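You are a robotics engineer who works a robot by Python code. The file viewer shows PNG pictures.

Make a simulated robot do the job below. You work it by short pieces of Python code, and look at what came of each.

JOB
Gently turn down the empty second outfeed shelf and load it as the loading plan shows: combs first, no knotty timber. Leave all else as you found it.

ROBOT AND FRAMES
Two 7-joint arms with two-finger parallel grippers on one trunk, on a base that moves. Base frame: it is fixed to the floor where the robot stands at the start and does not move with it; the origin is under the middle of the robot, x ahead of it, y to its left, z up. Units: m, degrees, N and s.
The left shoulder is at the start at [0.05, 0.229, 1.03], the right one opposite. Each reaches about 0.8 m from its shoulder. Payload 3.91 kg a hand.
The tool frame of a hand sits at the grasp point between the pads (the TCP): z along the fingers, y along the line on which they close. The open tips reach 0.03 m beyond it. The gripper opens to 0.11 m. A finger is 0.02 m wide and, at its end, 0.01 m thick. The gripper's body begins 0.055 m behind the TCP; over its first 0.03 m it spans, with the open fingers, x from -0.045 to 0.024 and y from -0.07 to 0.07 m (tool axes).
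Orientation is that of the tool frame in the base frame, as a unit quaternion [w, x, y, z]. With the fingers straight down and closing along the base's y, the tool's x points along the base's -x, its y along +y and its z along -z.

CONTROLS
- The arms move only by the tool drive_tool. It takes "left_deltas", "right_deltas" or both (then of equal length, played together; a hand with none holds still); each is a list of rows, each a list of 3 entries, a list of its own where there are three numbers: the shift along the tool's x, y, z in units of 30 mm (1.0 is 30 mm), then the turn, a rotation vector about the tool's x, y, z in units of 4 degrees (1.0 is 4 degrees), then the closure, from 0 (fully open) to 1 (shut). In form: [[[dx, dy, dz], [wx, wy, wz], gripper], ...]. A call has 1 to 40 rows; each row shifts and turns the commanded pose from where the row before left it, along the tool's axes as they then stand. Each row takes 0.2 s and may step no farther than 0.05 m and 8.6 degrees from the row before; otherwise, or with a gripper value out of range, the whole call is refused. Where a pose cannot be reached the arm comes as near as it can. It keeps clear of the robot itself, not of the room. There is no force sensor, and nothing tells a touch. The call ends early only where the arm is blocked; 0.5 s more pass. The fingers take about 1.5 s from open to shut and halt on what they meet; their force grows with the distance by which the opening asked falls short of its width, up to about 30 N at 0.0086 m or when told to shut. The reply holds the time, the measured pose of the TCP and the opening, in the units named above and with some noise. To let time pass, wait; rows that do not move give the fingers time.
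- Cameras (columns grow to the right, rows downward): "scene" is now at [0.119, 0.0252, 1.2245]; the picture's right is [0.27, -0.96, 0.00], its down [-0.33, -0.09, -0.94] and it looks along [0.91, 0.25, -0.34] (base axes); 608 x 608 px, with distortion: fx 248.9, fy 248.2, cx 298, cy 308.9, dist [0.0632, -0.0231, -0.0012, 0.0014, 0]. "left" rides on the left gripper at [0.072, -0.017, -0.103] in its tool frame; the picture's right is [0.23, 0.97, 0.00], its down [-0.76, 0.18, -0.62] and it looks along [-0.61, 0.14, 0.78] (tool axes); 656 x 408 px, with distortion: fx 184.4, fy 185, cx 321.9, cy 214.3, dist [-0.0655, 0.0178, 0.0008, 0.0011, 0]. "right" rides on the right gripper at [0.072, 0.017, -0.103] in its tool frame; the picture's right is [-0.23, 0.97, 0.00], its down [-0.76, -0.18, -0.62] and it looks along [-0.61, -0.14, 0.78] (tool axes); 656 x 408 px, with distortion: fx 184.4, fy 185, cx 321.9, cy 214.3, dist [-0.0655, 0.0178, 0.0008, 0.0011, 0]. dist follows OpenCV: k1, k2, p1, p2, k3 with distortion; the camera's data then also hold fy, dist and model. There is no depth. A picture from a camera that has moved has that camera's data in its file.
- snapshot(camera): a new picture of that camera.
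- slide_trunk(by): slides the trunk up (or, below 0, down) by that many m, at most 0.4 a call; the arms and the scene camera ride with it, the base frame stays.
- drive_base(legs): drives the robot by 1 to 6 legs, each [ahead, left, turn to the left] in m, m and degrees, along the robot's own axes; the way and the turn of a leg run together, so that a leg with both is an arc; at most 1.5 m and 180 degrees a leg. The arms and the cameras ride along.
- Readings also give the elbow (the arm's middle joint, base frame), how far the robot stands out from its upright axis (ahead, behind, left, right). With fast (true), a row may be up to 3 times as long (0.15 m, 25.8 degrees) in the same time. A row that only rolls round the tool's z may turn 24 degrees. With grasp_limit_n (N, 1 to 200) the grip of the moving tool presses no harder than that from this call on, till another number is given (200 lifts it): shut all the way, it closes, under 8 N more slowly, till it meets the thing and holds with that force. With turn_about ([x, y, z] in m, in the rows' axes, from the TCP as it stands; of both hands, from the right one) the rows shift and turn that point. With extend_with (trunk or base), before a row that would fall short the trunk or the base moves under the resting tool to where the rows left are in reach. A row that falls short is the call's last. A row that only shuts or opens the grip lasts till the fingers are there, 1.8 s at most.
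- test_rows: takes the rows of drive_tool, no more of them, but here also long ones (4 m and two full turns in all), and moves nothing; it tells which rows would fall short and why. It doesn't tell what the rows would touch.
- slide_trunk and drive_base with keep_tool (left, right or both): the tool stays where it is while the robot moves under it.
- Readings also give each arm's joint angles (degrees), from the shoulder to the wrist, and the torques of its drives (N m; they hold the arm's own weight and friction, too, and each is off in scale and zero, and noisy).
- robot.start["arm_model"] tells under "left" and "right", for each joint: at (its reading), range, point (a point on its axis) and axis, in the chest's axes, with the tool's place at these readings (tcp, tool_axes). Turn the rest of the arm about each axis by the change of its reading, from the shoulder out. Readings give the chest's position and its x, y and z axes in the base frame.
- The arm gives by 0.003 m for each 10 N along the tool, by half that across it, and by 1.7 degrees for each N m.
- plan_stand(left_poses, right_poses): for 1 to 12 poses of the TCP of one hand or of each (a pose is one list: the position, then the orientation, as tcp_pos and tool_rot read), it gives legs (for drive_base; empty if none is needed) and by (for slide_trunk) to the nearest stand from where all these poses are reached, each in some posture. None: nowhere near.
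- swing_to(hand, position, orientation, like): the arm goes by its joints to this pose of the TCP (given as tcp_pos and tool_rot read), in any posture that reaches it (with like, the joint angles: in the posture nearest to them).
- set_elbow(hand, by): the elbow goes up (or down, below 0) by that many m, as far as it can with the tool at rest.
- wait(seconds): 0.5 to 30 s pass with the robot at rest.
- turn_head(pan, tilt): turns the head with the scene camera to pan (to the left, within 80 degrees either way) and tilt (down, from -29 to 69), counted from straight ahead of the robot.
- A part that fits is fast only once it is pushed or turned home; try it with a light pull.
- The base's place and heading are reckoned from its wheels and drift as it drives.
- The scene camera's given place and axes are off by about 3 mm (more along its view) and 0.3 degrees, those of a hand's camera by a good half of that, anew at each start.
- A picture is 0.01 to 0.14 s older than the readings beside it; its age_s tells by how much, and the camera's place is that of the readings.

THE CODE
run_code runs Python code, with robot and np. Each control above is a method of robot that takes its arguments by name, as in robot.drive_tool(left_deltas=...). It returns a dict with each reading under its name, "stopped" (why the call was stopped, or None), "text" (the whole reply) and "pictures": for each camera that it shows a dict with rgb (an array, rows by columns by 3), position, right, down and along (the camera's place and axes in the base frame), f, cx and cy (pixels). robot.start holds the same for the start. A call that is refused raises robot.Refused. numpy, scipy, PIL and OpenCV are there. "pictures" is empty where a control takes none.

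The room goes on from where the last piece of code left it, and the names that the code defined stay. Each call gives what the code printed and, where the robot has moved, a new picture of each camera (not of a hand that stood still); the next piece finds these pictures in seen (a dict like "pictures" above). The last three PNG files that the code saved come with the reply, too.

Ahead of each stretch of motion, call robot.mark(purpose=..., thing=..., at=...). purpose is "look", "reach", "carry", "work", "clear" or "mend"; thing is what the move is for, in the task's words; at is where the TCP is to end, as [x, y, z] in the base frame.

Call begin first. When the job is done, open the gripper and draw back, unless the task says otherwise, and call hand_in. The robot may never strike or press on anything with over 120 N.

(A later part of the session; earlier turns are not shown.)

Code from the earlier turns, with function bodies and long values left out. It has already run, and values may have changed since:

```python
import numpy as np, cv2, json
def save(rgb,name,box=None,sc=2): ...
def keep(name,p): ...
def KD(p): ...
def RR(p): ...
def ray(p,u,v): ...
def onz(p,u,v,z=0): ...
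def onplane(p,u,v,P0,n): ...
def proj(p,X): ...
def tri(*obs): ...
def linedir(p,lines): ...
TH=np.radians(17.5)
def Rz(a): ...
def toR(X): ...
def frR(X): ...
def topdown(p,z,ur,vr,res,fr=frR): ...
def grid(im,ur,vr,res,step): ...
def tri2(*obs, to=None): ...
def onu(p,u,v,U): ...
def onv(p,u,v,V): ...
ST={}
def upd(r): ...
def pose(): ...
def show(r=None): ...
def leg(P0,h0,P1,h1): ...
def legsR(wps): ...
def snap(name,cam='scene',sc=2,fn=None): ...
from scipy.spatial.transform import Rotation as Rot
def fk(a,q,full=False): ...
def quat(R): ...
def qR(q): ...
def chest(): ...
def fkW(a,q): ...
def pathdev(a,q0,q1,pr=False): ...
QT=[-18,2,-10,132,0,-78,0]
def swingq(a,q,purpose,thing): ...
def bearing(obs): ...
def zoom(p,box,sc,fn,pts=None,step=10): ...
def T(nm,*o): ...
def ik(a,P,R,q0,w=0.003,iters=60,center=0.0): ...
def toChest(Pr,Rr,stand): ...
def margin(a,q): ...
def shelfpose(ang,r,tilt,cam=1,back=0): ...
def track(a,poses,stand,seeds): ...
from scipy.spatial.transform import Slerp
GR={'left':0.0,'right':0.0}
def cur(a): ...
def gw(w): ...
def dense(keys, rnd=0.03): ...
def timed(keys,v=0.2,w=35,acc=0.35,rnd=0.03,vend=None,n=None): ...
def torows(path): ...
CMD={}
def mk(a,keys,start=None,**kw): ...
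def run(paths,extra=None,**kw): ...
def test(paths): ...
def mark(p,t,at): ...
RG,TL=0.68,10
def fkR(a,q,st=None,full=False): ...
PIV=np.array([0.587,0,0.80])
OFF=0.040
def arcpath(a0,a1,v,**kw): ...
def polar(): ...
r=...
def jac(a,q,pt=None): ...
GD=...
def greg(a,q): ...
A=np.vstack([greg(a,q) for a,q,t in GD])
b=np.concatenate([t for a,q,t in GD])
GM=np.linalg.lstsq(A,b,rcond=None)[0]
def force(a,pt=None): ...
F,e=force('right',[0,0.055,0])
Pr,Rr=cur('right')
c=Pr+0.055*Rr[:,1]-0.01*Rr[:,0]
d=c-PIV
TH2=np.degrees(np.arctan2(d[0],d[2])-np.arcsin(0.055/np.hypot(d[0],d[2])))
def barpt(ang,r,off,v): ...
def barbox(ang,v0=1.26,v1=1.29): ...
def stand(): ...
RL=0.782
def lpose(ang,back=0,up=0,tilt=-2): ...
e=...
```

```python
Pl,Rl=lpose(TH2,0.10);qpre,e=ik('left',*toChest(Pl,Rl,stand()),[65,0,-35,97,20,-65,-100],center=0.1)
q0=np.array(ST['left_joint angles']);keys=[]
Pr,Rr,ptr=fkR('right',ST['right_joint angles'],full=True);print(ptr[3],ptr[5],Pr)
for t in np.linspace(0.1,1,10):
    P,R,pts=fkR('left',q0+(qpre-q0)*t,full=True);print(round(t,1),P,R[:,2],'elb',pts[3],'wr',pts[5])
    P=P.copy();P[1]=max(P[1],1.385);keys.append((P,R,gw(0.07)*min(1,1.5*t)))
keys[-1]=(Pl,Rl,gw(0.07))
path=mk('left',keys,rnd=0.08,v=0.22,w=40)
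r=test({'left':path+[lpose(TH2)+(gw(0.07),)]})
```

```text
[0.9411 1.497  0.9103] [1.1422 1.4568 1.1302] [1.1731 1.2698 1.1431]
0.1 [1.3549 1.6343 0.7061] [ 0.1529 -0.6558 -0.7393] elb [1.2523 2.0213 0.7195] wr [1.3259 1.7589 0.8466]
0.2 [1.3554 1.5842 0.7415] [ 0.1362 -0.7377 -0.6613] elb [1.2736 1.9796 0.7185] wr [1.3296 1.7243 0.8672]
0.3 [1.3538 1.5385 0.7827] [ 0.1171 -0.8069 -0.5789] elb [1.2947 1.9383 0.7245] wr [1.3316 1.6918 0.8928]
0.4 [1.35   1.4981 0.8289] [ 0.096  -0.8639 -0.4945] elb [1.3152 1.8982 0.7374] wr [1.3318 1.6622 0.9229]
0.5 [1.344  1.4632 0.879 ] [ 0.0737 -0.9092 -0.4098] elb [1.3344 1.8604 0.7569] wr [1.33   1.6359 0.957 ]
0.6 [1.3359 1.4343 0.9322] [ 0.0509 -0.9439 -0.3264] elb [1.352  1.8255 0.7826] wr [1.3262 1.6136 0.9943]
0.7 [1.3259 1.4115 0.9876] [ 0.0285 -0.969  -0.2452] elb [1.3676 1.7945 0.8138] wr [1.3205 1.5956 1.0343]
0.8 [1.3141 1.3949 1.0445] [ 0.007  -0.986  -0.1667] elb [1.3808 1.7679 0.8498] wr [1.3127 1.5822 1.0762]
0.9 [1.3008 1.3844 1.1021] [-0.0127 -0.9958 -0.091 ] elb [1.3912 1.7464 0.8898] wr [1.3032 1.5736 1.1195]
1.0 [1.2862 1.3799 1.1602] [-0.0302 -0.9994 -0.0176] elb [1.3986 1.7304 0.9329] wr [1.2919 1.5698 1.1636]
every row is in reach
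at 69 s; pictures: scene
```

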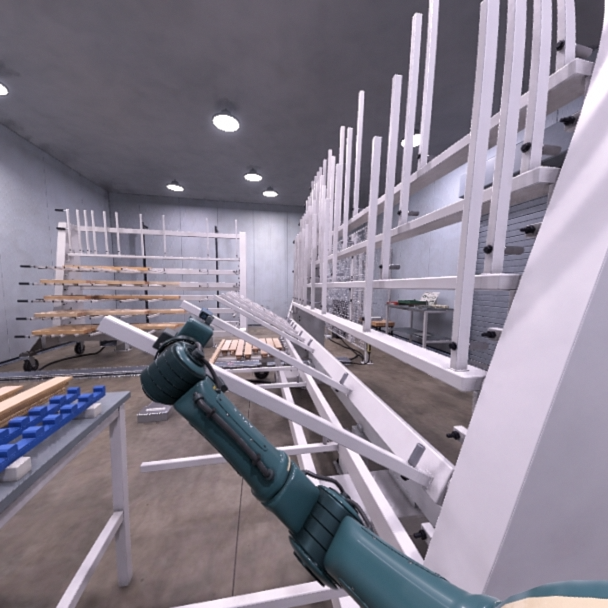

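```python
for i,du in[(4,0.005),(5,0.015),(6,0.03),(7,0.035),(8,0.025)]:
    keys[i]=(keys[i][0]+[du,0.01,0.01*(i>6)],keys[i][1],keys[i][2])
path=mk('left',keys,rnd=0.06,v=0.2,w=40)
mark('mend','second outfeed shelf (second hand to carry its weight)',lpose(TH2)[0])
r=run({'left':path});print(polar(),ST['right_joint torques'],ST['left_joint torques'])
snap('s13');snap('l13','left')
zoom('l13',(200,0,520,280),4,'a.png',pts=[frR([barpt(TH2,r_,o,v) for r_ in np.linspace(0.55,0.817,15)]) for o,v in((0.025,1.29),(0.055,1.29))]+[[frR(lpose(TH2)[0])]])
```

```text
left rows 20 err mm [-0.1 -0.  -1.2] deg [0.2 0.  0. ]
t 74.5 stopped None | base R [1.0281 1.9313] -61.5 | chest z 1.0284 out [0.695, 0.295, 0.341, 0.349]
  left R [1.2861 1.3799 1.159 ] w 0.0708 q [77.2, 10.8, -46.8, 94.6, 22.1, -57.5, -82.0] elb [1.4355 1.7505 0.9752]
  right R [1.1726 1.2698 1.1393] w 0.1099 q [64.0, 12.5, -31.9, 96.2, -22.7, -76.7, -14.5] elb [0.9359 1.503  0.9128]
(np.float64(56.52), np.float64(0.6756), np.float64(1.2698), 'tool ang', np.float64(54.82)) [50.68, 13.24, 22.65, 17.39, -9.99, 4.57, 0.77] [14.13, -1.24, 5.58, 1.13, -0.54, 0.93, 0.05]
at 76 s; pictures: scene, left, a.png
```

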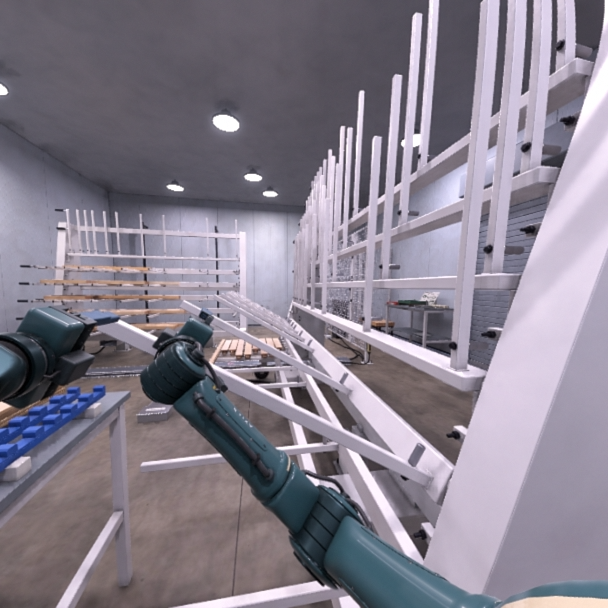

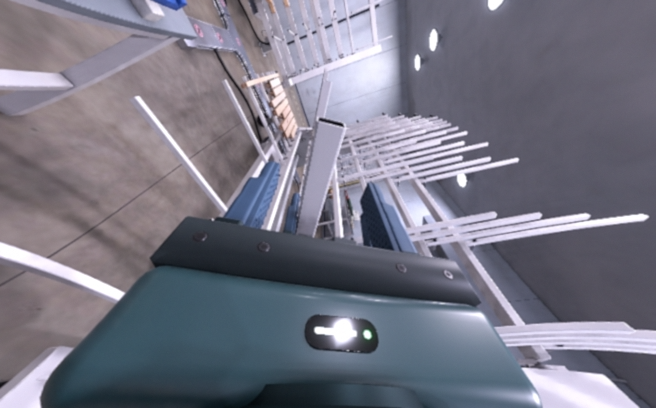

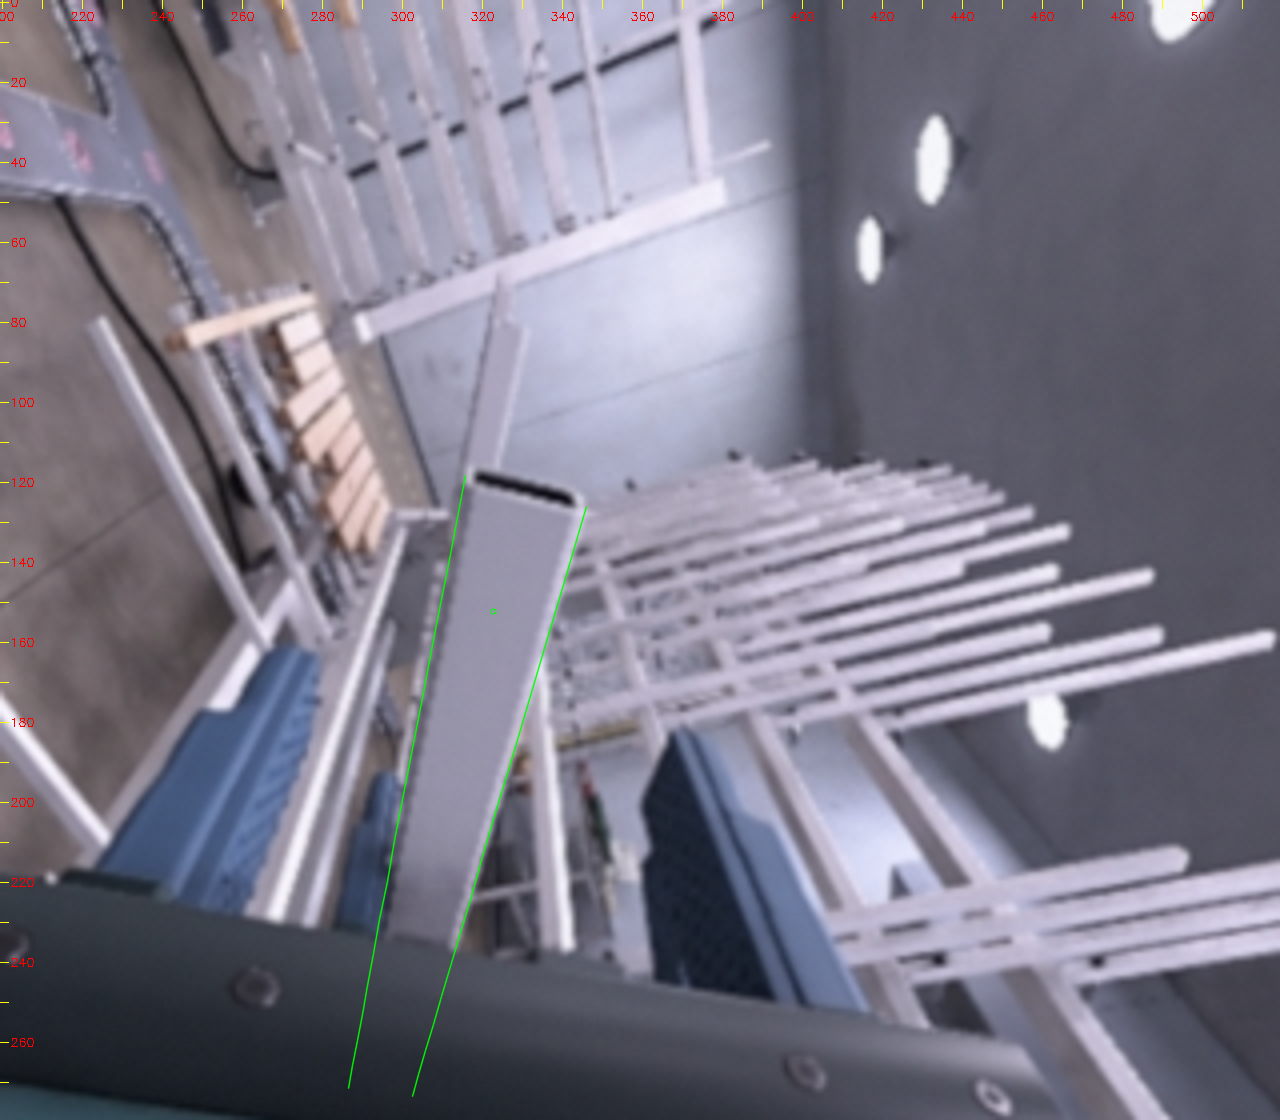

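```python
def lpose(ang,back=0,up=0,tilt=-2):
    P,R=shelfpose(ang,RL,tilt,1,back);t=np.radians(ang);return P+[0,0.003,0]-up*np.array([np.cos(t),0,-np.sin(t)]),R
def loads():
    w=ST['right_grip_width'];Fr,er=force('right',[0,max(0,w/2-0.015),0]);Fl,el=force('left')
    print('   R',np.round(Fr,1),round(np.linalg.norm(Fr),1),' L',np.round(Fl,1),round(np.linalg.norm(Fl),1),'| tq',ST['right_joint torques'],ST['left_joint torques'])
path=mk('left',[lpose(TH2)],start=CMD['left'],v=0.12)
r=run({'left':path},extra={'left':[[[0,0,0],[0,0,0],1.0]]});loads()
if not r['stopped'] and 0.026<ST['left_grip_width']<0.033:
    r=run({'left':mk('left',[lpose(TH2,up=0.008)],start=CMD['left'],v=0.02)});loads();print(polar())
snap('s14');snap('l14','left');snap('r14','right')
```

```text
left rows 7 err mm [-0.3 -0.3 -1.1] deg [ 0.1  0.1 -0.1]
t 80.2 stopped None | base R [1.0281 1.9313] -61.5 | chest z 1.0317 out [0.733, 0.295, 0.295, 0.349]
  left R [1.2829 1.2747 1.1573] w 0.0298 q [84.2, -2.0, -48.7, 62.4, 23.5, -40.0, -88.8] elb [1.3795 1.7127 1.0153]
  right R [1.1727 1.2697 1.1391] w 0.1099 q [63.7, 12.5, -32.0, 96.4, -22.8, -76.7, -14.4] elb [0.9322 1.5026 0.9107]
   R [-30.3   3.   52.8] 60.9  L [ 0.3  0.5 -1.2] 1.4 | tq [50.95, 12.76, 22.85, 17.38, -10.15, 4.52, 0.82] [16.12, -0.64, 4.45, 2.59, -0.36, 0.6, -0.19]
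left rows 3 err mm [ 2.7  0.6 -5.7] deg [ 0.2 -0.1 -0. ]
t 81.3 stopped None | base R [1.0282 1.9314] -61.5 | chest z 1.0317 out [0.732, 0.295, 0.295, 0.35]
  left R [1.2819 1.2756 1.1596] w 0.0298 q [84.6, -2.3, -48.8, 62.0, 23.6, -40.2, -88.9] elb [1.3744 1.7128 1.0147]
  right R [1.1708 1.271  1.1412] w 0.1099 q [63.9, 12.6, -31.8, 96.5, -22.6, -76.7, -14.5] elb [0.9345 1.503  0.9135]
   R [-28.    3.8  48.9] 56.5  L [-3.8 -4.2  5.2] 7.7 | tq [48.73, 11.86, 21.48, 16.59, -9.26, 4.31, 0.74] [20.13, -4.02, 5.7, 4.71, -0.33, 2.0, 0.14]
(np.float64(56.3), np.float64(0.675), np.float64(1.271), 'tool ang', np.float64(54.81))
at 83 s; pictures: scene, left
```

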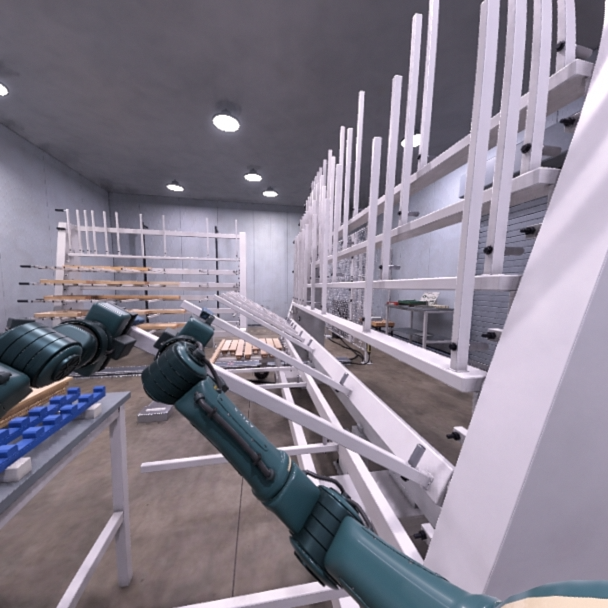

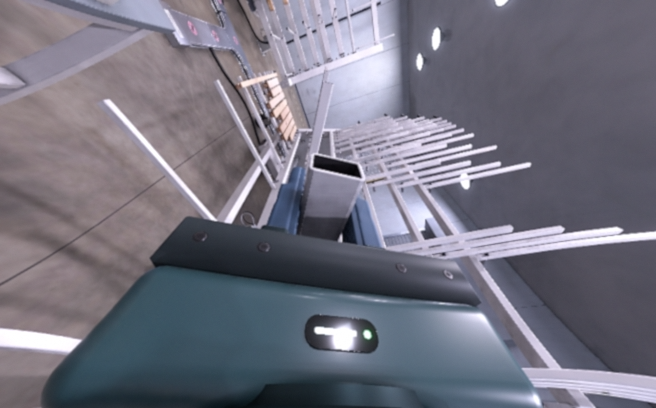

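```python
def lcmd(ang,lead): return lpose(ang,up=lead)
r=run({'left':mk('left',[lcmd(TH2-0.7,0.021)],start=CMD['left'],v=0.03)});loads();print(polar())
def lpolar():
    P,R=cur('left');d=P-PIV;rr=np.sqrt(d[0]**2+d[2]**2-OFF**2);ang=np.degrees(np.arctan2(d[0],d[2])-np.arctan2(OFF,rr))
    x=R[:,0];return round(ang,2),round(rr,4),round(P[1],4),'tool ang',round(np.degrees(np.arctan2(x[0],x[2])),2)
print(lpolar())
```

```text
left rows 4 err mm [ 4.2  0.4 -7.2] deg [ 0.  -0.8  0.1]
t 86.4 stopped None | base R [1.0281 1.9313] -61.4 | chest z 1.032 out [0.728, 0.295, 0.295, 0.348]
  left R [1.2722 1.2754 1.1777] w 0.0298 q [87.2, -3.8, -49.0, 60.1, 24.2, -41.3, -89.7] elb [1.3705 1.7082 1.0285]
  right R [1.171  1.2709 1.1452] w 0.0833 q [64.2, 12.4, -31.4, 96.4, -22.5, -76.8, -14.4] elb [0.9342 1.5014 0.9124]
   R [-27.9   3.   42.6] 51.0  L [-6.1 -4.2  8.3] 11.2 | tq [44.22, 11.67, 19.66, 14.79, -8.82, 3.57, 0.55] [22.42, -5.4, 6.47, 5.9, -0.17, 2.73, 0.46]
(np.float64(56.03), np.float64(0.6772), np.float64(1.2709), 'tool ang', np.float64(54.0))
(np.float64(58.2), np.float64(0.7814), np.float64(1.2754), 'tool ang', np.float64(58.35))
at 87 s; pictures: scene, right, left
```

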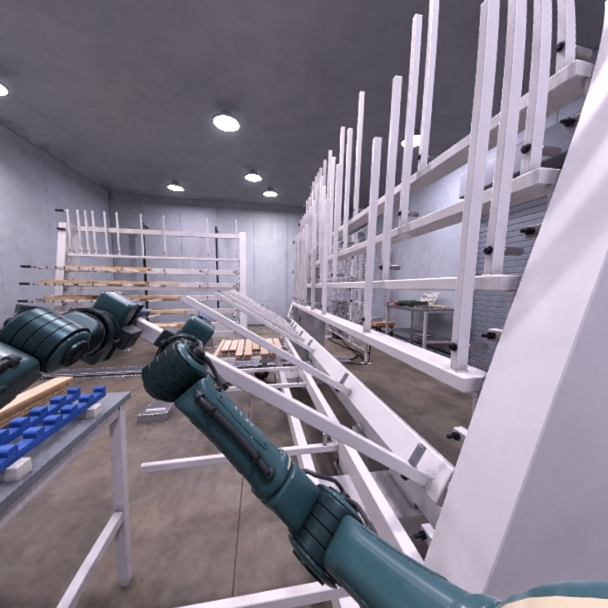

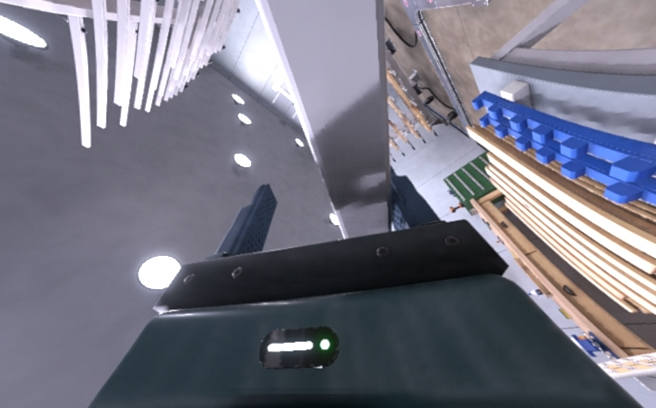

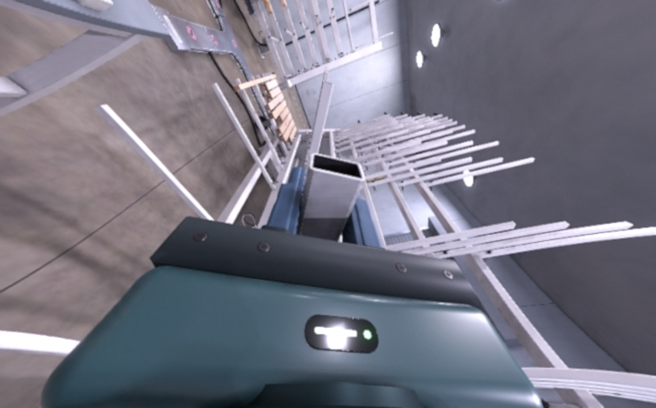

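```python
def et(ang): t=np.radians(ang);return np.array([np.cos(t),0,-np.sin(t)])
def rotv(P,R,deg):
    Q=Rot.from_rotvec([0,np.radians(deg),0]).as_matrix();return PIV+Q@(P-PIV),Q@R
Pm,Rm=cur('right');print(Rm)
RC0=(Pm-0.032*et(58.2),Rm);B0=58.2
def both(b0,b1,n,lead0,lead1,roll0,roll1,prof=None,gr=0.0):
    pl=[];pr=[]
    for k in range(n+1):
        t=k/n;f=prof(t) if prof else t*t*(3-2*t);b=b0+(b1-b0)*f;e=min(1,t*2.5)
        pl.append(lcmd(b,lead0+(lead1-lead0)*e)+(1.0,))
        P,R=rotv(*RC0,b-B0);R=Rot.from_rotvec([0,np.radians(roll0+(roll1-roll0)*e),0]).as_matrix()@R
        pr.append((P,R,gr))
    return pl,pr
pl,pr=both(B0,92,38,0.0083,0.0205,0,3.5);pl[0]=CMD['left']+(1.0,)
r=test({'left':pl,'right':pr})
```

```text
[[-0.7975  0.5815  0.1609]
 [-0.1678  0.0424 -0.9849]
 [-0.5795 -0.8125  0.0637]]
every row is in reach
at 88 s; pictures: scene, right, left
```

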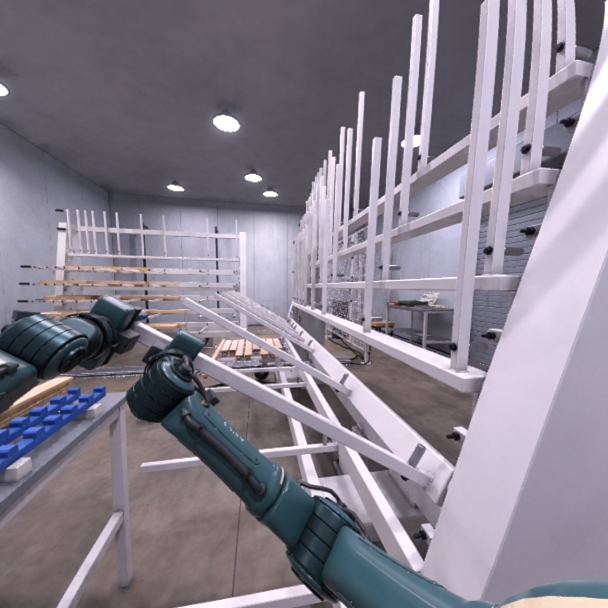

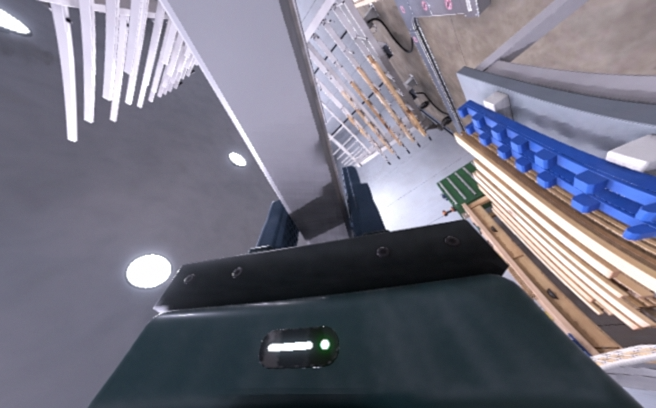

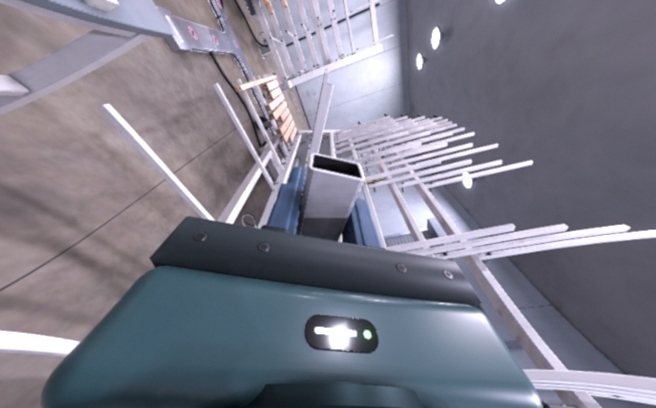

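```python
snap('s15');show();loads();print(polar(),lpolar());print(cur('right')[1]);print(cur('left')[1])
print('left err',cur('left')[0]-CMD['left'][0])
import time;time.sleep(1.0)
snap('s15');show();loads();print(polar(),lpolar())
```

```text
t 86.4 stopped None | base R [1.0281 1.9313] -61.4 | chest z 1.032 out [0.728, 0.295, 0.295, 0.348]
  left R [1.2722 1.2754 1.1777] w 0.0298 q [87.2, -3.8, -49.0, 60.1, 24.2, -41.3, -89.7] elb [1.3705 1.7082 1.0285]
  right R [1.171  1.2709 1.1452] w 0.0833 q [64.2, 12.4, -31.4, 96.4, -22.5, -76.8, -14.4] elb [0.9342 1.5014 0.9124]
   R [-27.9   3.   42.6] 51.0  L [-6.1 -4.2  8.3] 11.2 | tq [44.22, 11.67, 19.66, 14.79, -8.82, 3.57, 0.55] [22.42, -5.4, 6.47, 5.9, -0.17, 2.73, 0.46]
(np.float64(56.03), np.float64(0.6772), np.float64(1.2709), 'tool ang', np.float64(54.0)) (np.float64(58.2), np.float64(0.7814), np.float64(1.2754), 'tool ang', np.float64(58.35))
[[-0.7975  0.5815  0.1609]
 [-0.1678  0.0424 -0.9849]
 [-0.5795 -0.8125  0.0637]]
[[ 0.8507 -0.5248 -0.0287]
 [-0.0344 -0.0012 -0.9994]
 [ 0.5245  0.8512 -0.0191]]
left err [ 0.0042  0.0004 -0.0072]
t 86.4 stopped None | base R [1.0281 1.9313] -61.4 | chest z 1.032 out [0.728, 0.295, 0.295, 0.348]
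  left R [1.2722 1.2754 1.1777] w 0.0298 q [87.2, -3.8, -49.0, 60.1, 24.2, -41.3, -89.7] elb [1.3705 1.7082 1.0285]
  right R [1.171  1.2709 1.1452] w 0.0833 q [64.2, 12.4, -31.4, 96.4, -22.5, -76.8, -14.4] elb [0.9342 1.5014 0.9124]
   R [-27.9   3.   42.6] 51.0  L [-6.1 -4.2  8.3] 11.2 | tq [44.22, 11.67, 19.66, 14.79, -8.82, 3.57, 0.55] [22.42, -5.4, 6.47, 5.9, -0.17, 2.73, 0.46]
(np.float64(56.03), np.float64(0.6772), np.float64(1.2709), 'tool ang', np.float64(54.0)) (np.float64(58.2), np.float64(0.7814), np.float64(1.2754), 'tool ang', np.float64(58.35))
at 88 s; pictures: none, as the robot has not moved
```

```python
r=upd(robot.wait(seconds=0.5));show();loads();print(polar(),lpolar());print(cur('right')[1]);print(cur('left')[1])
print('left err',cur('left')[0]-CMD['left'][0]);print(r['text'][-400:])
```

```text
t 88.4 stopped None | base R [1.0281 1.9313] -61.5 | chest z 1.032 out [0.73, 0.295, 0.295, 0.341]
  left R [1.2753 1.275  1.1699] w 0.0298 q [86.2, -3.3, -49.0, 60.8, 23.4, -40.9, -89.0] elb [1.3725 1.7067 1.0204]
  right R [1.1885 1.2719 1.1182] w 0.0314 q [62.2, 11.1, -33.8, 94.6, -25.3, -75.7, -12.8] elb [0.939  1.5095 0.903 ]
   R [-29.8   2.5  38.2] 48.5  L [-4.5 -5.6 12. ] 14.0 | tq [42.22, 12.16, 19.66, 14.43, -8.62, 2.09, 0.4] [24.48, -4.32, 7.11, 6.16, -0.67, 3.16, -0.22]
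(np.float64(58.75), np.float64(0.6793), np.float64(1.2719), 'tool ang', np.float64(55.92)) (np.float64(58.81), np.float64(0.7804), np.float64(1.275), 'tool ang', np.float64(58.76))
[[-0.8171  0.5543  0.1583]
 [-0.1629  0.0414 -0.9858]
 [-0.5529 -0.8313  0.0564]]
[[ 0.8545 -0.5188 -0.0243]
 [-0.0313 -0.0047 -0.9995]
 [ 0.5184  0.8549 -0.0203]]
left err [ 0.0074  0.     -0.015 ]
2.8]
right_joint torques: [42.22, 12.16, 19.66, 14.43, -8.62, 2.09, 0.4]
right_elbow: [0.4416, 1.722, 0.903]
trunk travel left (down, up): [-0.251, 0.252]
robot x, y, heading: [0.3998, 2.1511, -44.0]
stands out: [0.73, 0.295, 0.295, 0.341]
chest position: [0.4063, 2.1474, 1.032]
chest axes: [[0.7186, -0.6953, -0.0083], [0.6953, 0.7187, -0.0038], [0.0087, -0.0031, 1.0]]
head pan, tilt: [-38.0, 5.0]
at 88 s; pictures: scene
```

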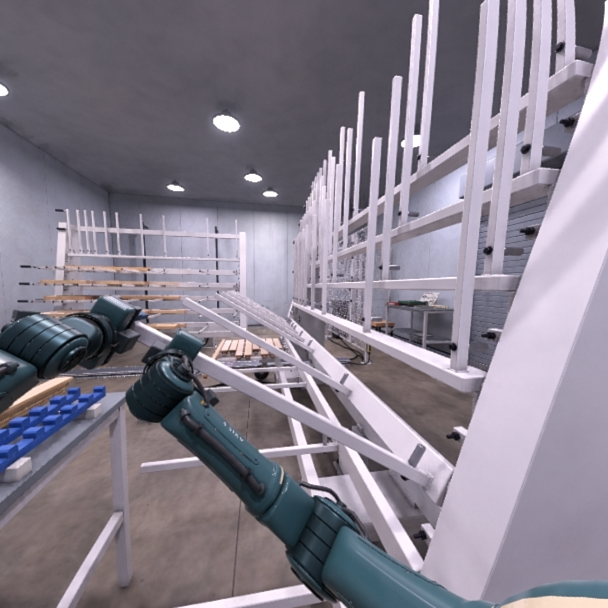

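```python
def both(db,n,shift=0.0,rollR=0.0,dvR=0.0,dvL=0.0,prof=None):
    L0=cur('left');R0=cur('right');b0=lpolar()[0];pl=[];pr=[]
    for k in range(n+1):
        t=k/n;f=prof(t) if prof else t*t*(3-2*t);e=min(1,t*3)
        P,R=rotv(*L0,db*f);pl.append((P-et(b0+db*f)*shift*e/2+[0,dvL*f,0],R,1.0))
        P,R=rotv(*R0,db*f);pr.append((P+et(b0+db*f)*shift*e/2+[0,dvR*f,0],Rot.from_rotvec([0,np.radians(rollR*e),0]).as_matrix()@R,1.0))
    return {'left':pl,'right':pr}
GR['left']=GR['right']=1.0
mark('work','second outfeed shelf',shelfpose(90,RG,TL,-1)[0])
r=run(both(15.5,20,shift=0.007,rollR=2.0,dvR=0.002));loads();print(polar(),lpolar());print(cur('right')[1][1],cur('left')[1][1])
```

```text
left rows 20 err mm [ 2.1 -1.  -4.1] deg [ 0.1  0.3 -0.2]
right rows 20 err mm [ 0.2 -3.   1.5] deg [-0.5 -0.6 -0.5]
t 92.8 stopped None | base R [1.0281 1.9313] -61.4 | chest z 1.031 out [0.763, 0.295, 0.314, 0.328]
  left R [1.3503 1.274  0.9718] w 0.0298 q [61.7, 4.6, -45.7, 64.6, 16.1, -21.8, -79.6] elb [1.3937 1.7581 0.8937]
  right R [1.2528 1.2709 0.944 ] w 0.0307 q [51.7, 8.3, -47.2, 81.1, -39.5, -68.8, -5.5] elb [0.9435 1.5407 0.8536]
   R [-30.1  10.9  37.8] 49.5  L [ -3.2 -12.1  16.2] 20.4 | tq [39.8, 6.06, 16.11, 16.57, -8.17, -2.05, 0.18] [28.34, -7.35, 7.61, 10.6, -0.73, 3.69, -0.26]
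(np.float64(74.43), np.float64(0.68), np.float64(1.2709), 'tool ang', np.float64(72.95)) (np.float64(74.39), np.float64(0.7814), np.float64(1.274), 'tool ang', np.float64(74.53))
[-0.1567  0.0312 -0.9872] [-0.0355 -0.0054 -0.9994]
at 93 s; pictures: scene, right, left
```

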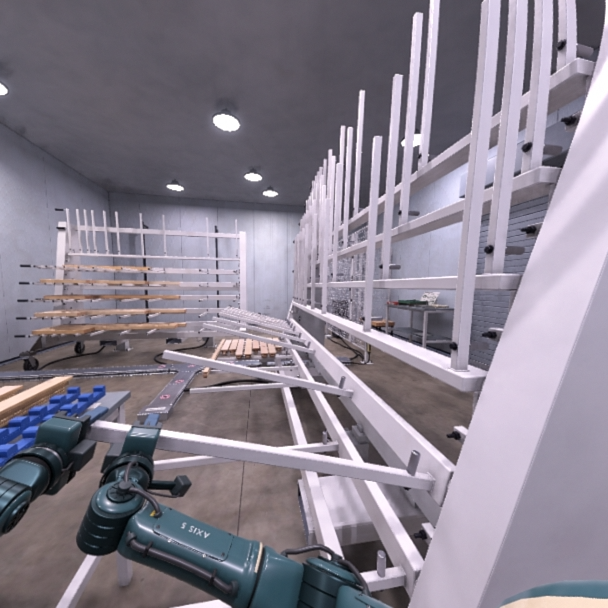

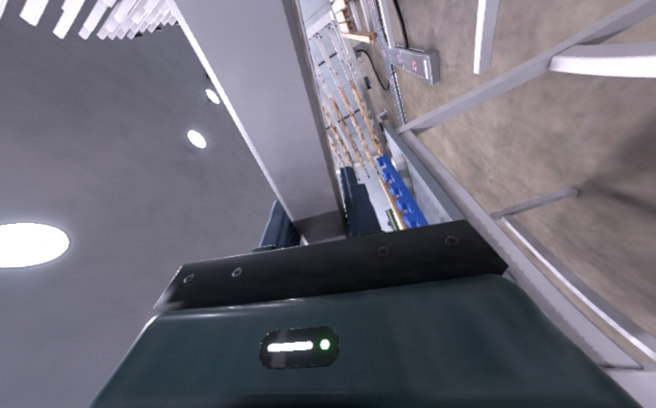

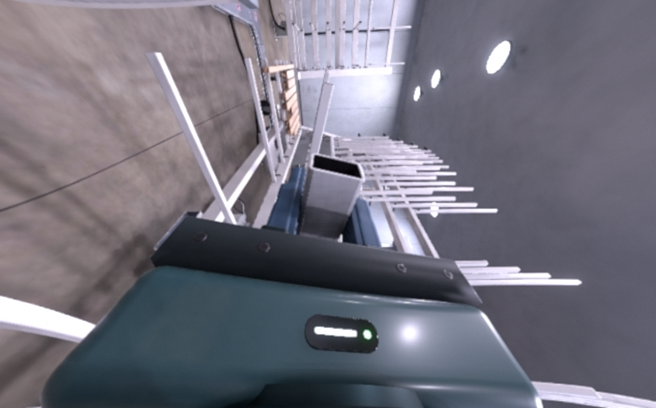

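```python
vel=np.r_[np.linspace(0.15,0.85,5),[0.85]*8,np.linspace(0.8,0.35,6),[0.33]*13,0.2,0.1];cum=np.r_[0,np.cumsum(vel)];print(len(vel),cum[-1],cum[19])
n=len(vel)
r=run(both(17.2,n,shift=0.008,rollR=1.0,dvR=-0.002,dvL=0.003,prof=lambda t:np.interp(t*n,np.arange(n+1),cum)/cum[-1]));loads();print(polar(),lpolar());print(cur('right')[1][1],cur('left')[1][1])
snap('s16');zoom('s16',(380,400,520,608),5,'a.png')
```

```text
34 17.339999999999993 12.749999999999998
left rows 34 err mm [-0.6 -0.6 20.1] deg [-0.2 -1.8  0.2]
right rows 34 err mm [-3.9  3.5 24.9] deg [-0.8 -1.5  1. ]
t 99.8 stopped None | base R [1.0281 1.9313] -61.5 | chest z 1.0331 out [0.768, 0.295, 0.295, 0.308]
  left R [1.3665 1.2764 0.7625] w 0.0298 q [54.3, -5.0, -47.9, 25.1, 15.1, 17.5, -69.9] elb [1.3396 1.7486 0.8641]
  right R [1.2615 1.2724 0.7616] w 0.0303 q [45.0, 4.0, -57.9, 55.5, -54.2, -60.1, 8.2] elb [0.9526 1.5757 0.8206]
   R [-19.2   8.5   9.4] 23.0  L [-9.  17.7  3. ] 20.1 | tq [17.05, 3.6, 6.18, 5.06, -1.58, -3.8, 0.24] [12.88, -7.25, 0.51, 6.35, 0.04, 2.3, 0.22]
(np.float64(89.86), np.float64(0.6744), np.float64(1.2724), 'tool ang', np.float64(89.77)) (np.float64(89.82), np.float64(0.7793), np.float64(1.2764), 'tool ang', np.float64(89.91))
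[-0.1733  0.0169 -0.9847] [-0.0316 -0.0012 -0.9995]
at 100 s; pictures: scene, right, left, a.png
```

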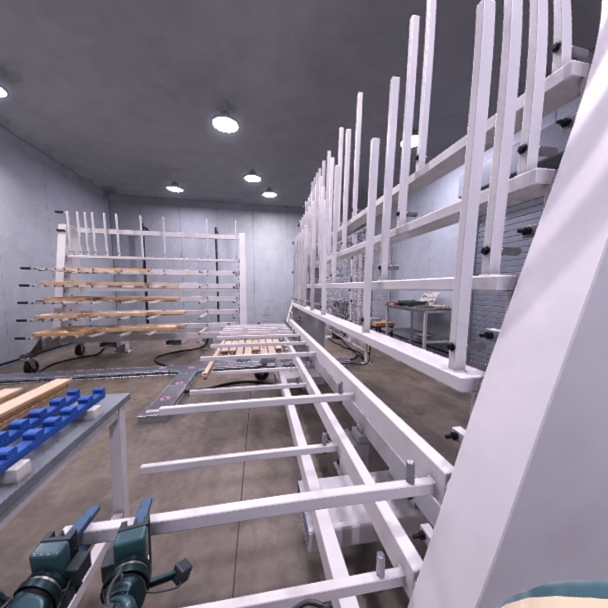

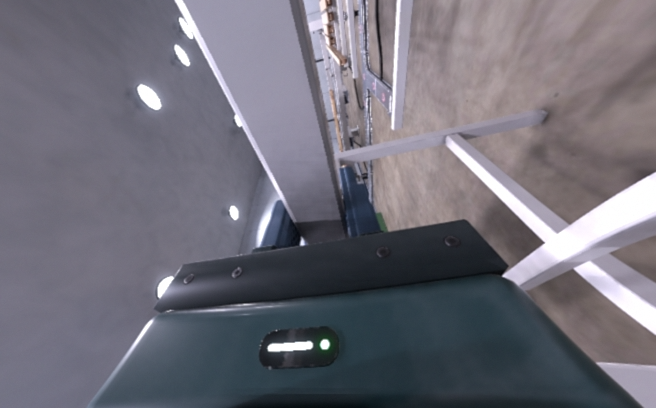

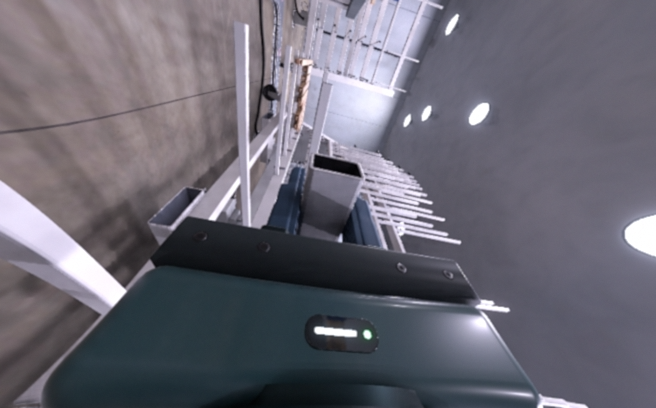

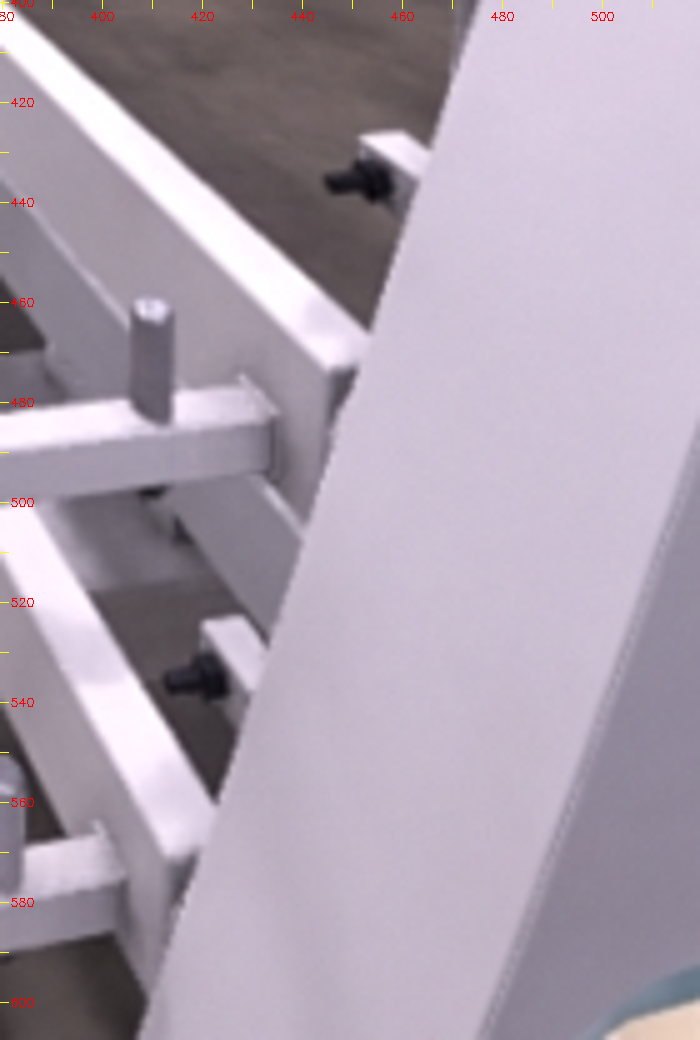

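```python
paths={}
for a in('left','right'):
    q0=np.array(ST[a+'_joint angles']);P0,R0=cur(a);PT,RT=fkR(a,QT)
    Pb=P0+[0,0.11,0.0]
    keys=[(Pb,R0,0.25),((Pb+PT)/2+[0,0.0,0.01],Slerp([0,1],Rot.from_matrix([R0,RT]))(0.45).as_matrix(),0.25),(PT,RT,0.25)]
    GR[a]=0.25
    paths[a]=mk(a,keys,rnd=0.05,v=0.2,w=35,n=18)
    print(a,PT,max(np.linalg.norm(np.array(x[1]))*4 for x in torows(paths[a])))
    paths[a]=[paths[a][0]]+paths[a]
mark('clear','second outfeed shelf',fkR('right',QT)[0])
r=run(paths)
snap('s17',fn='a.png')
```

```text
left [1.3486 1.6905 0.6818] 7.929373291870431
right [1.0568 1.5318 0.6818] 6.842690512179933
left rows 19 err mm [-4.9  3.8 -3. ] deg [-0.1  0.6 -0.2]
right rows 19 err mm [-5.5  4.  10.4] deg [ 0.9 -0.2 -0.4]
t 105.6 stopped None | base R [1.028  1.9313] -61.5 | chest z 1.0306 out [0.392, 0.295, 0.295, 0.391]
  left R [1.3438 1.6943 0.6788] w 0.0822 q [-18.9, -1.4, -8.0, 132.2, 0.0, -77.9, -3.7] elb [1.2066 2.0611 0.7327]
  right R [1.0513 1.5359 0.6922] w 0.0827 q [-12.5, 19.7, -19.2, 133.9, 5.0, -80.5, 19.6] elb [0.7439 1.7693 0.7427]
at 106 s; pictures: scene, right, left, a.png
```

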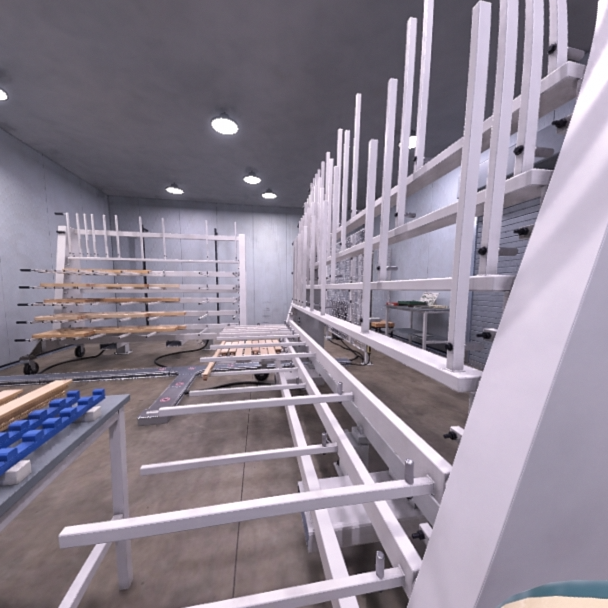

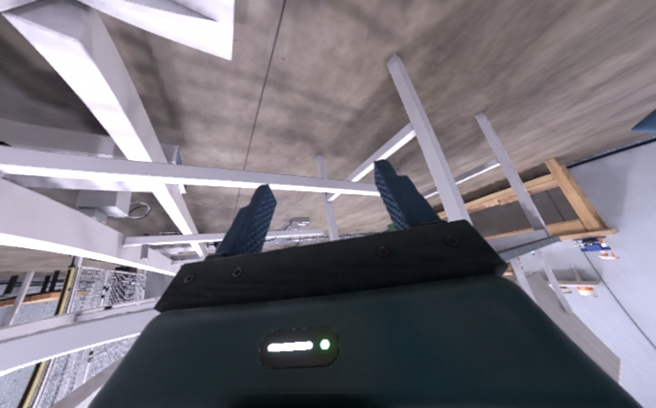

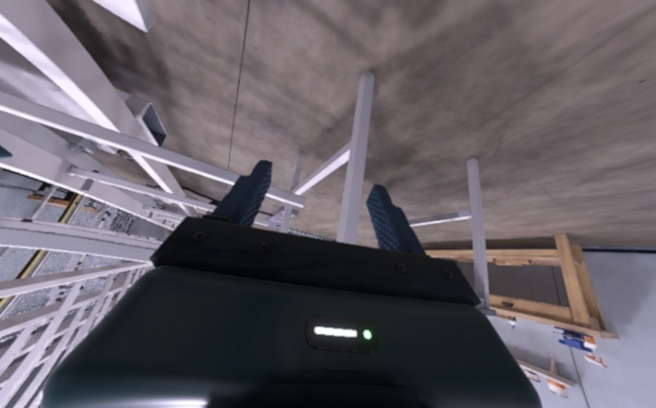

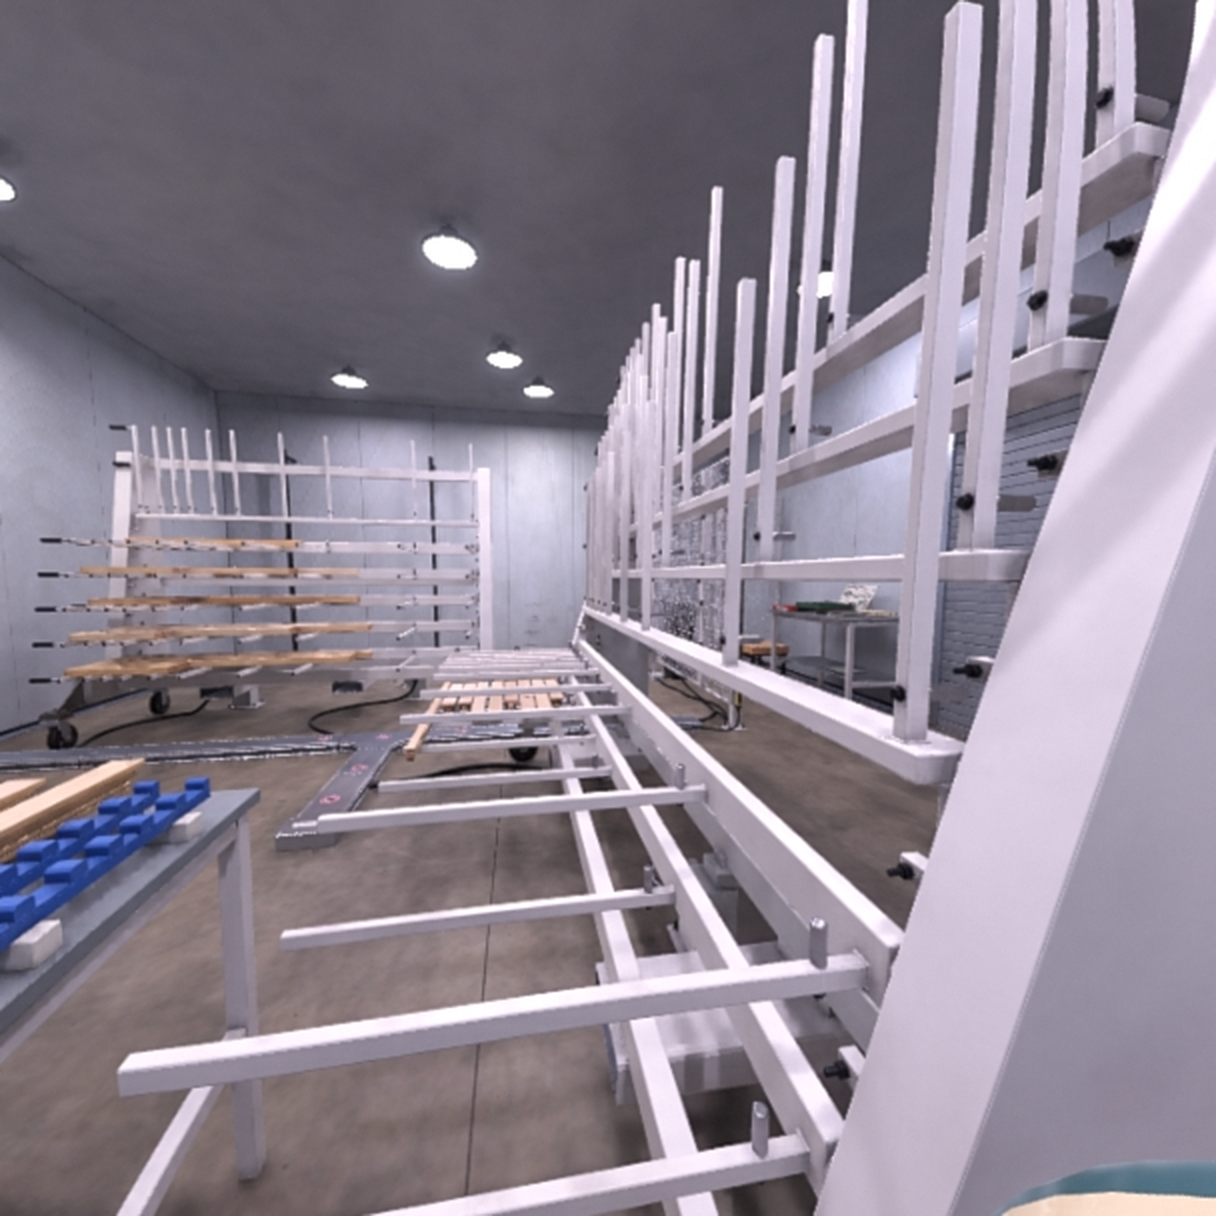

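```python
print('arms',[toR(onz('s17',*uv,0.777))[:2] for uv in [(60,534),(158,410),(200,359),(210,346),(214,338),(432,480),(352,395),(314,354)]])
mark('reach','combs and loading plan',[1.8,0.6,0.9])
r=robot.slide_trunk(by=0.2);show(r)
r=upd(robot.turn_head(pan=-25,tilt=30))
L=legsR([(1.22,1.94,-3),(2.55,1.935,0),(2.98,1.45,-90),(2.98,0.80,-95)]);print(L)
r=robot.drive_base(legs=L);show(r)
snap('s18',fn='a.png')
```

```text
arms [array([1.4005, 1.291 ]), array([1.4013, 0.7987]), array([1.3938, 0.1115]), array([ 1.395 , -0.2569]), array([ 1.4156, -0.5814]), array([0.6063, 1.2864]), array([0.6166, 0.8031]), array([0.6268, 0.1229])]
t 108.6 stopped None | base R [1.028  1.9313] -61.5 | chest z 1.2289 out [0.393, 0.295, 0.295, 0.392]
  left R [1.3454 1.6928 0.8783] w 0.0822 q [-18.8, -1.2, -8.2, 132.0, 0.1, -77.9, -3.5] elb [1.2093 2.0604 0.9293]
  right R [1.0507 1.5364 0.891 ] w 0.0827 q [-12.3, 19.9, -19.5, 134.1, 4.9, -80.7, 19.9] elb [0.7429 1.7685 0.9414]
[[0.16478684507700717, 0.11466073213748382, 58.50000000000003], [1.329827029932787, 0.02982046094480891, 2.9999999999999916], [0.7186393195086656, -0.04319689898685939, -90.0], [0.6495874448780752, 0.028361600344907385, -5.0000000000000195]]
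t 126.4 stopped None | base R [2.9359 0.8111] -94.8 | chest z 1.2314 out [0.393, 0.295, 0.295, 0.392]
  left R [3.0712 0.4425 0.879 ] w 0.0822 q [-18.7, -1.2, -8.2, 132.1, 0.0, -78.0, -3.5] elb [3.1578 0.8278 0.9305]
  right R [2.7405 0.4722 0.8924] w 0.0827 q [-12.3, 19.9, -19.4, 134.1, 5.0, -80.7, 19.8] elb [2.6093 0.8368 0.9409]
at 126 s; pictures: scene, right, left, a.png
```

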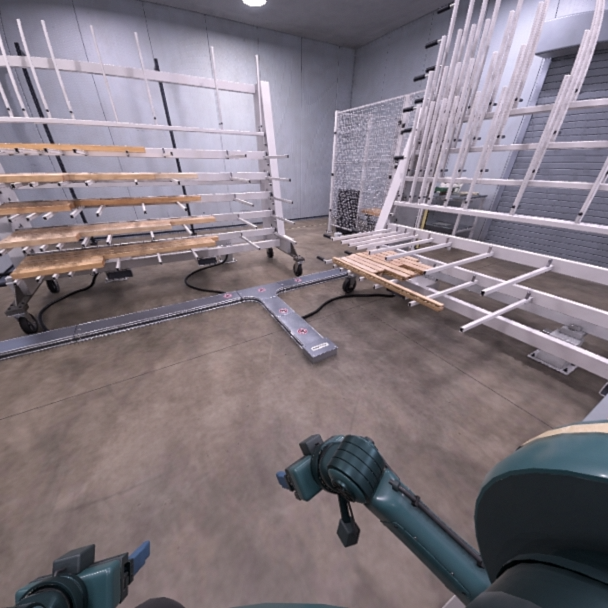

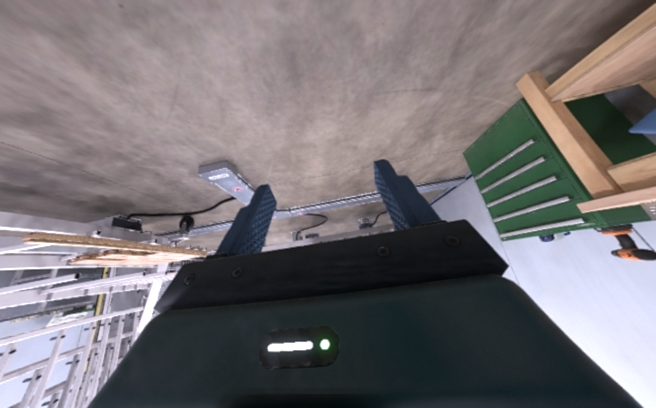

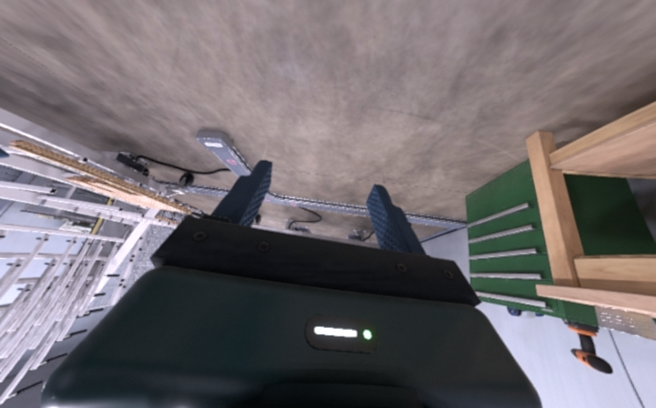

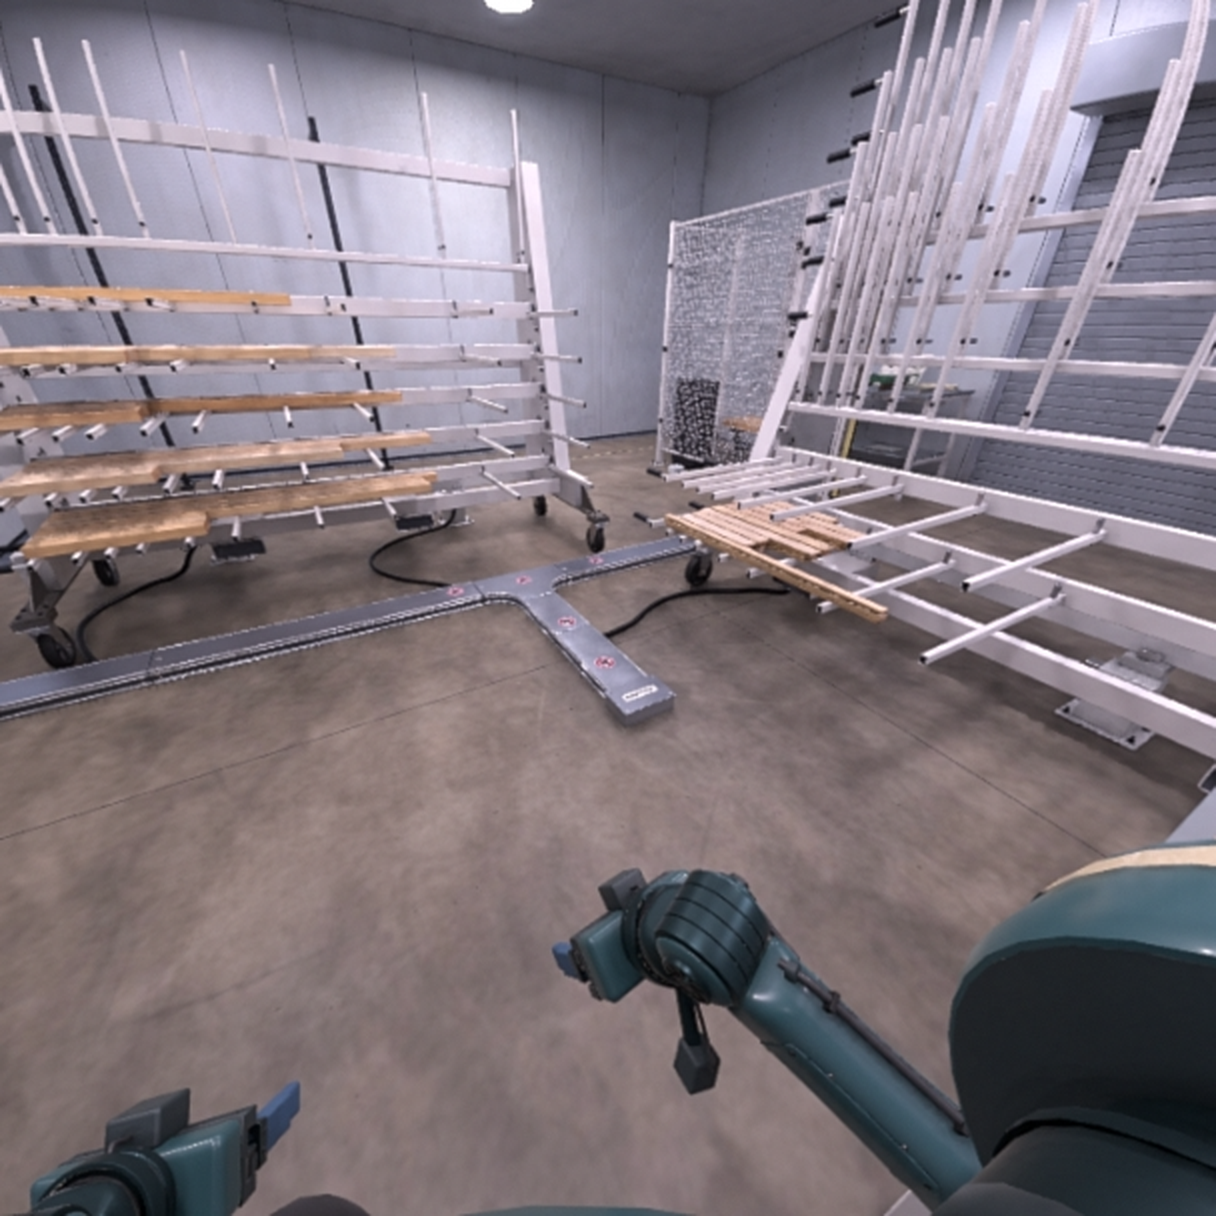

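```python
print('duct',toR(onz('s18',312,362)),toR(onz('s18',337,353)),'arms',[toR(onz('s18',*uv,0.777))[:2] for uv in [(483,291),(424,272),(386,257),(369,251),(357,247)]])
L=legsR([(2.52,0.25,-180),(1.97,0.25,-270)]);print(L)
r=upd(robot.turn_head(pan=0,tilt=33))
r=robot.drive_base(legs=L);show(r)
snap('s19',fn='a.png')
```

```text
duct [ 2.0138 -0.5916  0.    ] [ 1.765  -0.5811  0.    ] arms [array([1.347, 0.098]), array([ 1.3712, -0.254 ]), array([ 1.3459, -0.6076]), array([ 1.3471, -0.7923]), array([ 1.3534, -0.9337])]
[[0.7534541056132501, 0.14447116508519656, -85.19999999999999], [0.4319689898685965, 0.43196898986859644, -90.00000000000003]]
t 135.6 stopped None | base R [2.007 0.261] 91.6 | chest z 1.2306 out [0.393, 0.295, 0.295, 0.392]
  left R [1.8304 0.6161 0.8783] w 0.0822 q [-18.7, -1.2, -8.2, 132.1, 0.0, -78.1, -3.5] elb [1.7885 0.2259 0.9312]
  right R [2.1647 0.625  0.8922] w 0.0827 q [-12.3, 19.9, -19.4, 134.1, 5.0, -80.7, 19.8] elb [2.3372 0.2789 0.9404]
at 136 s; pictures: scene, right, left, a.png
```

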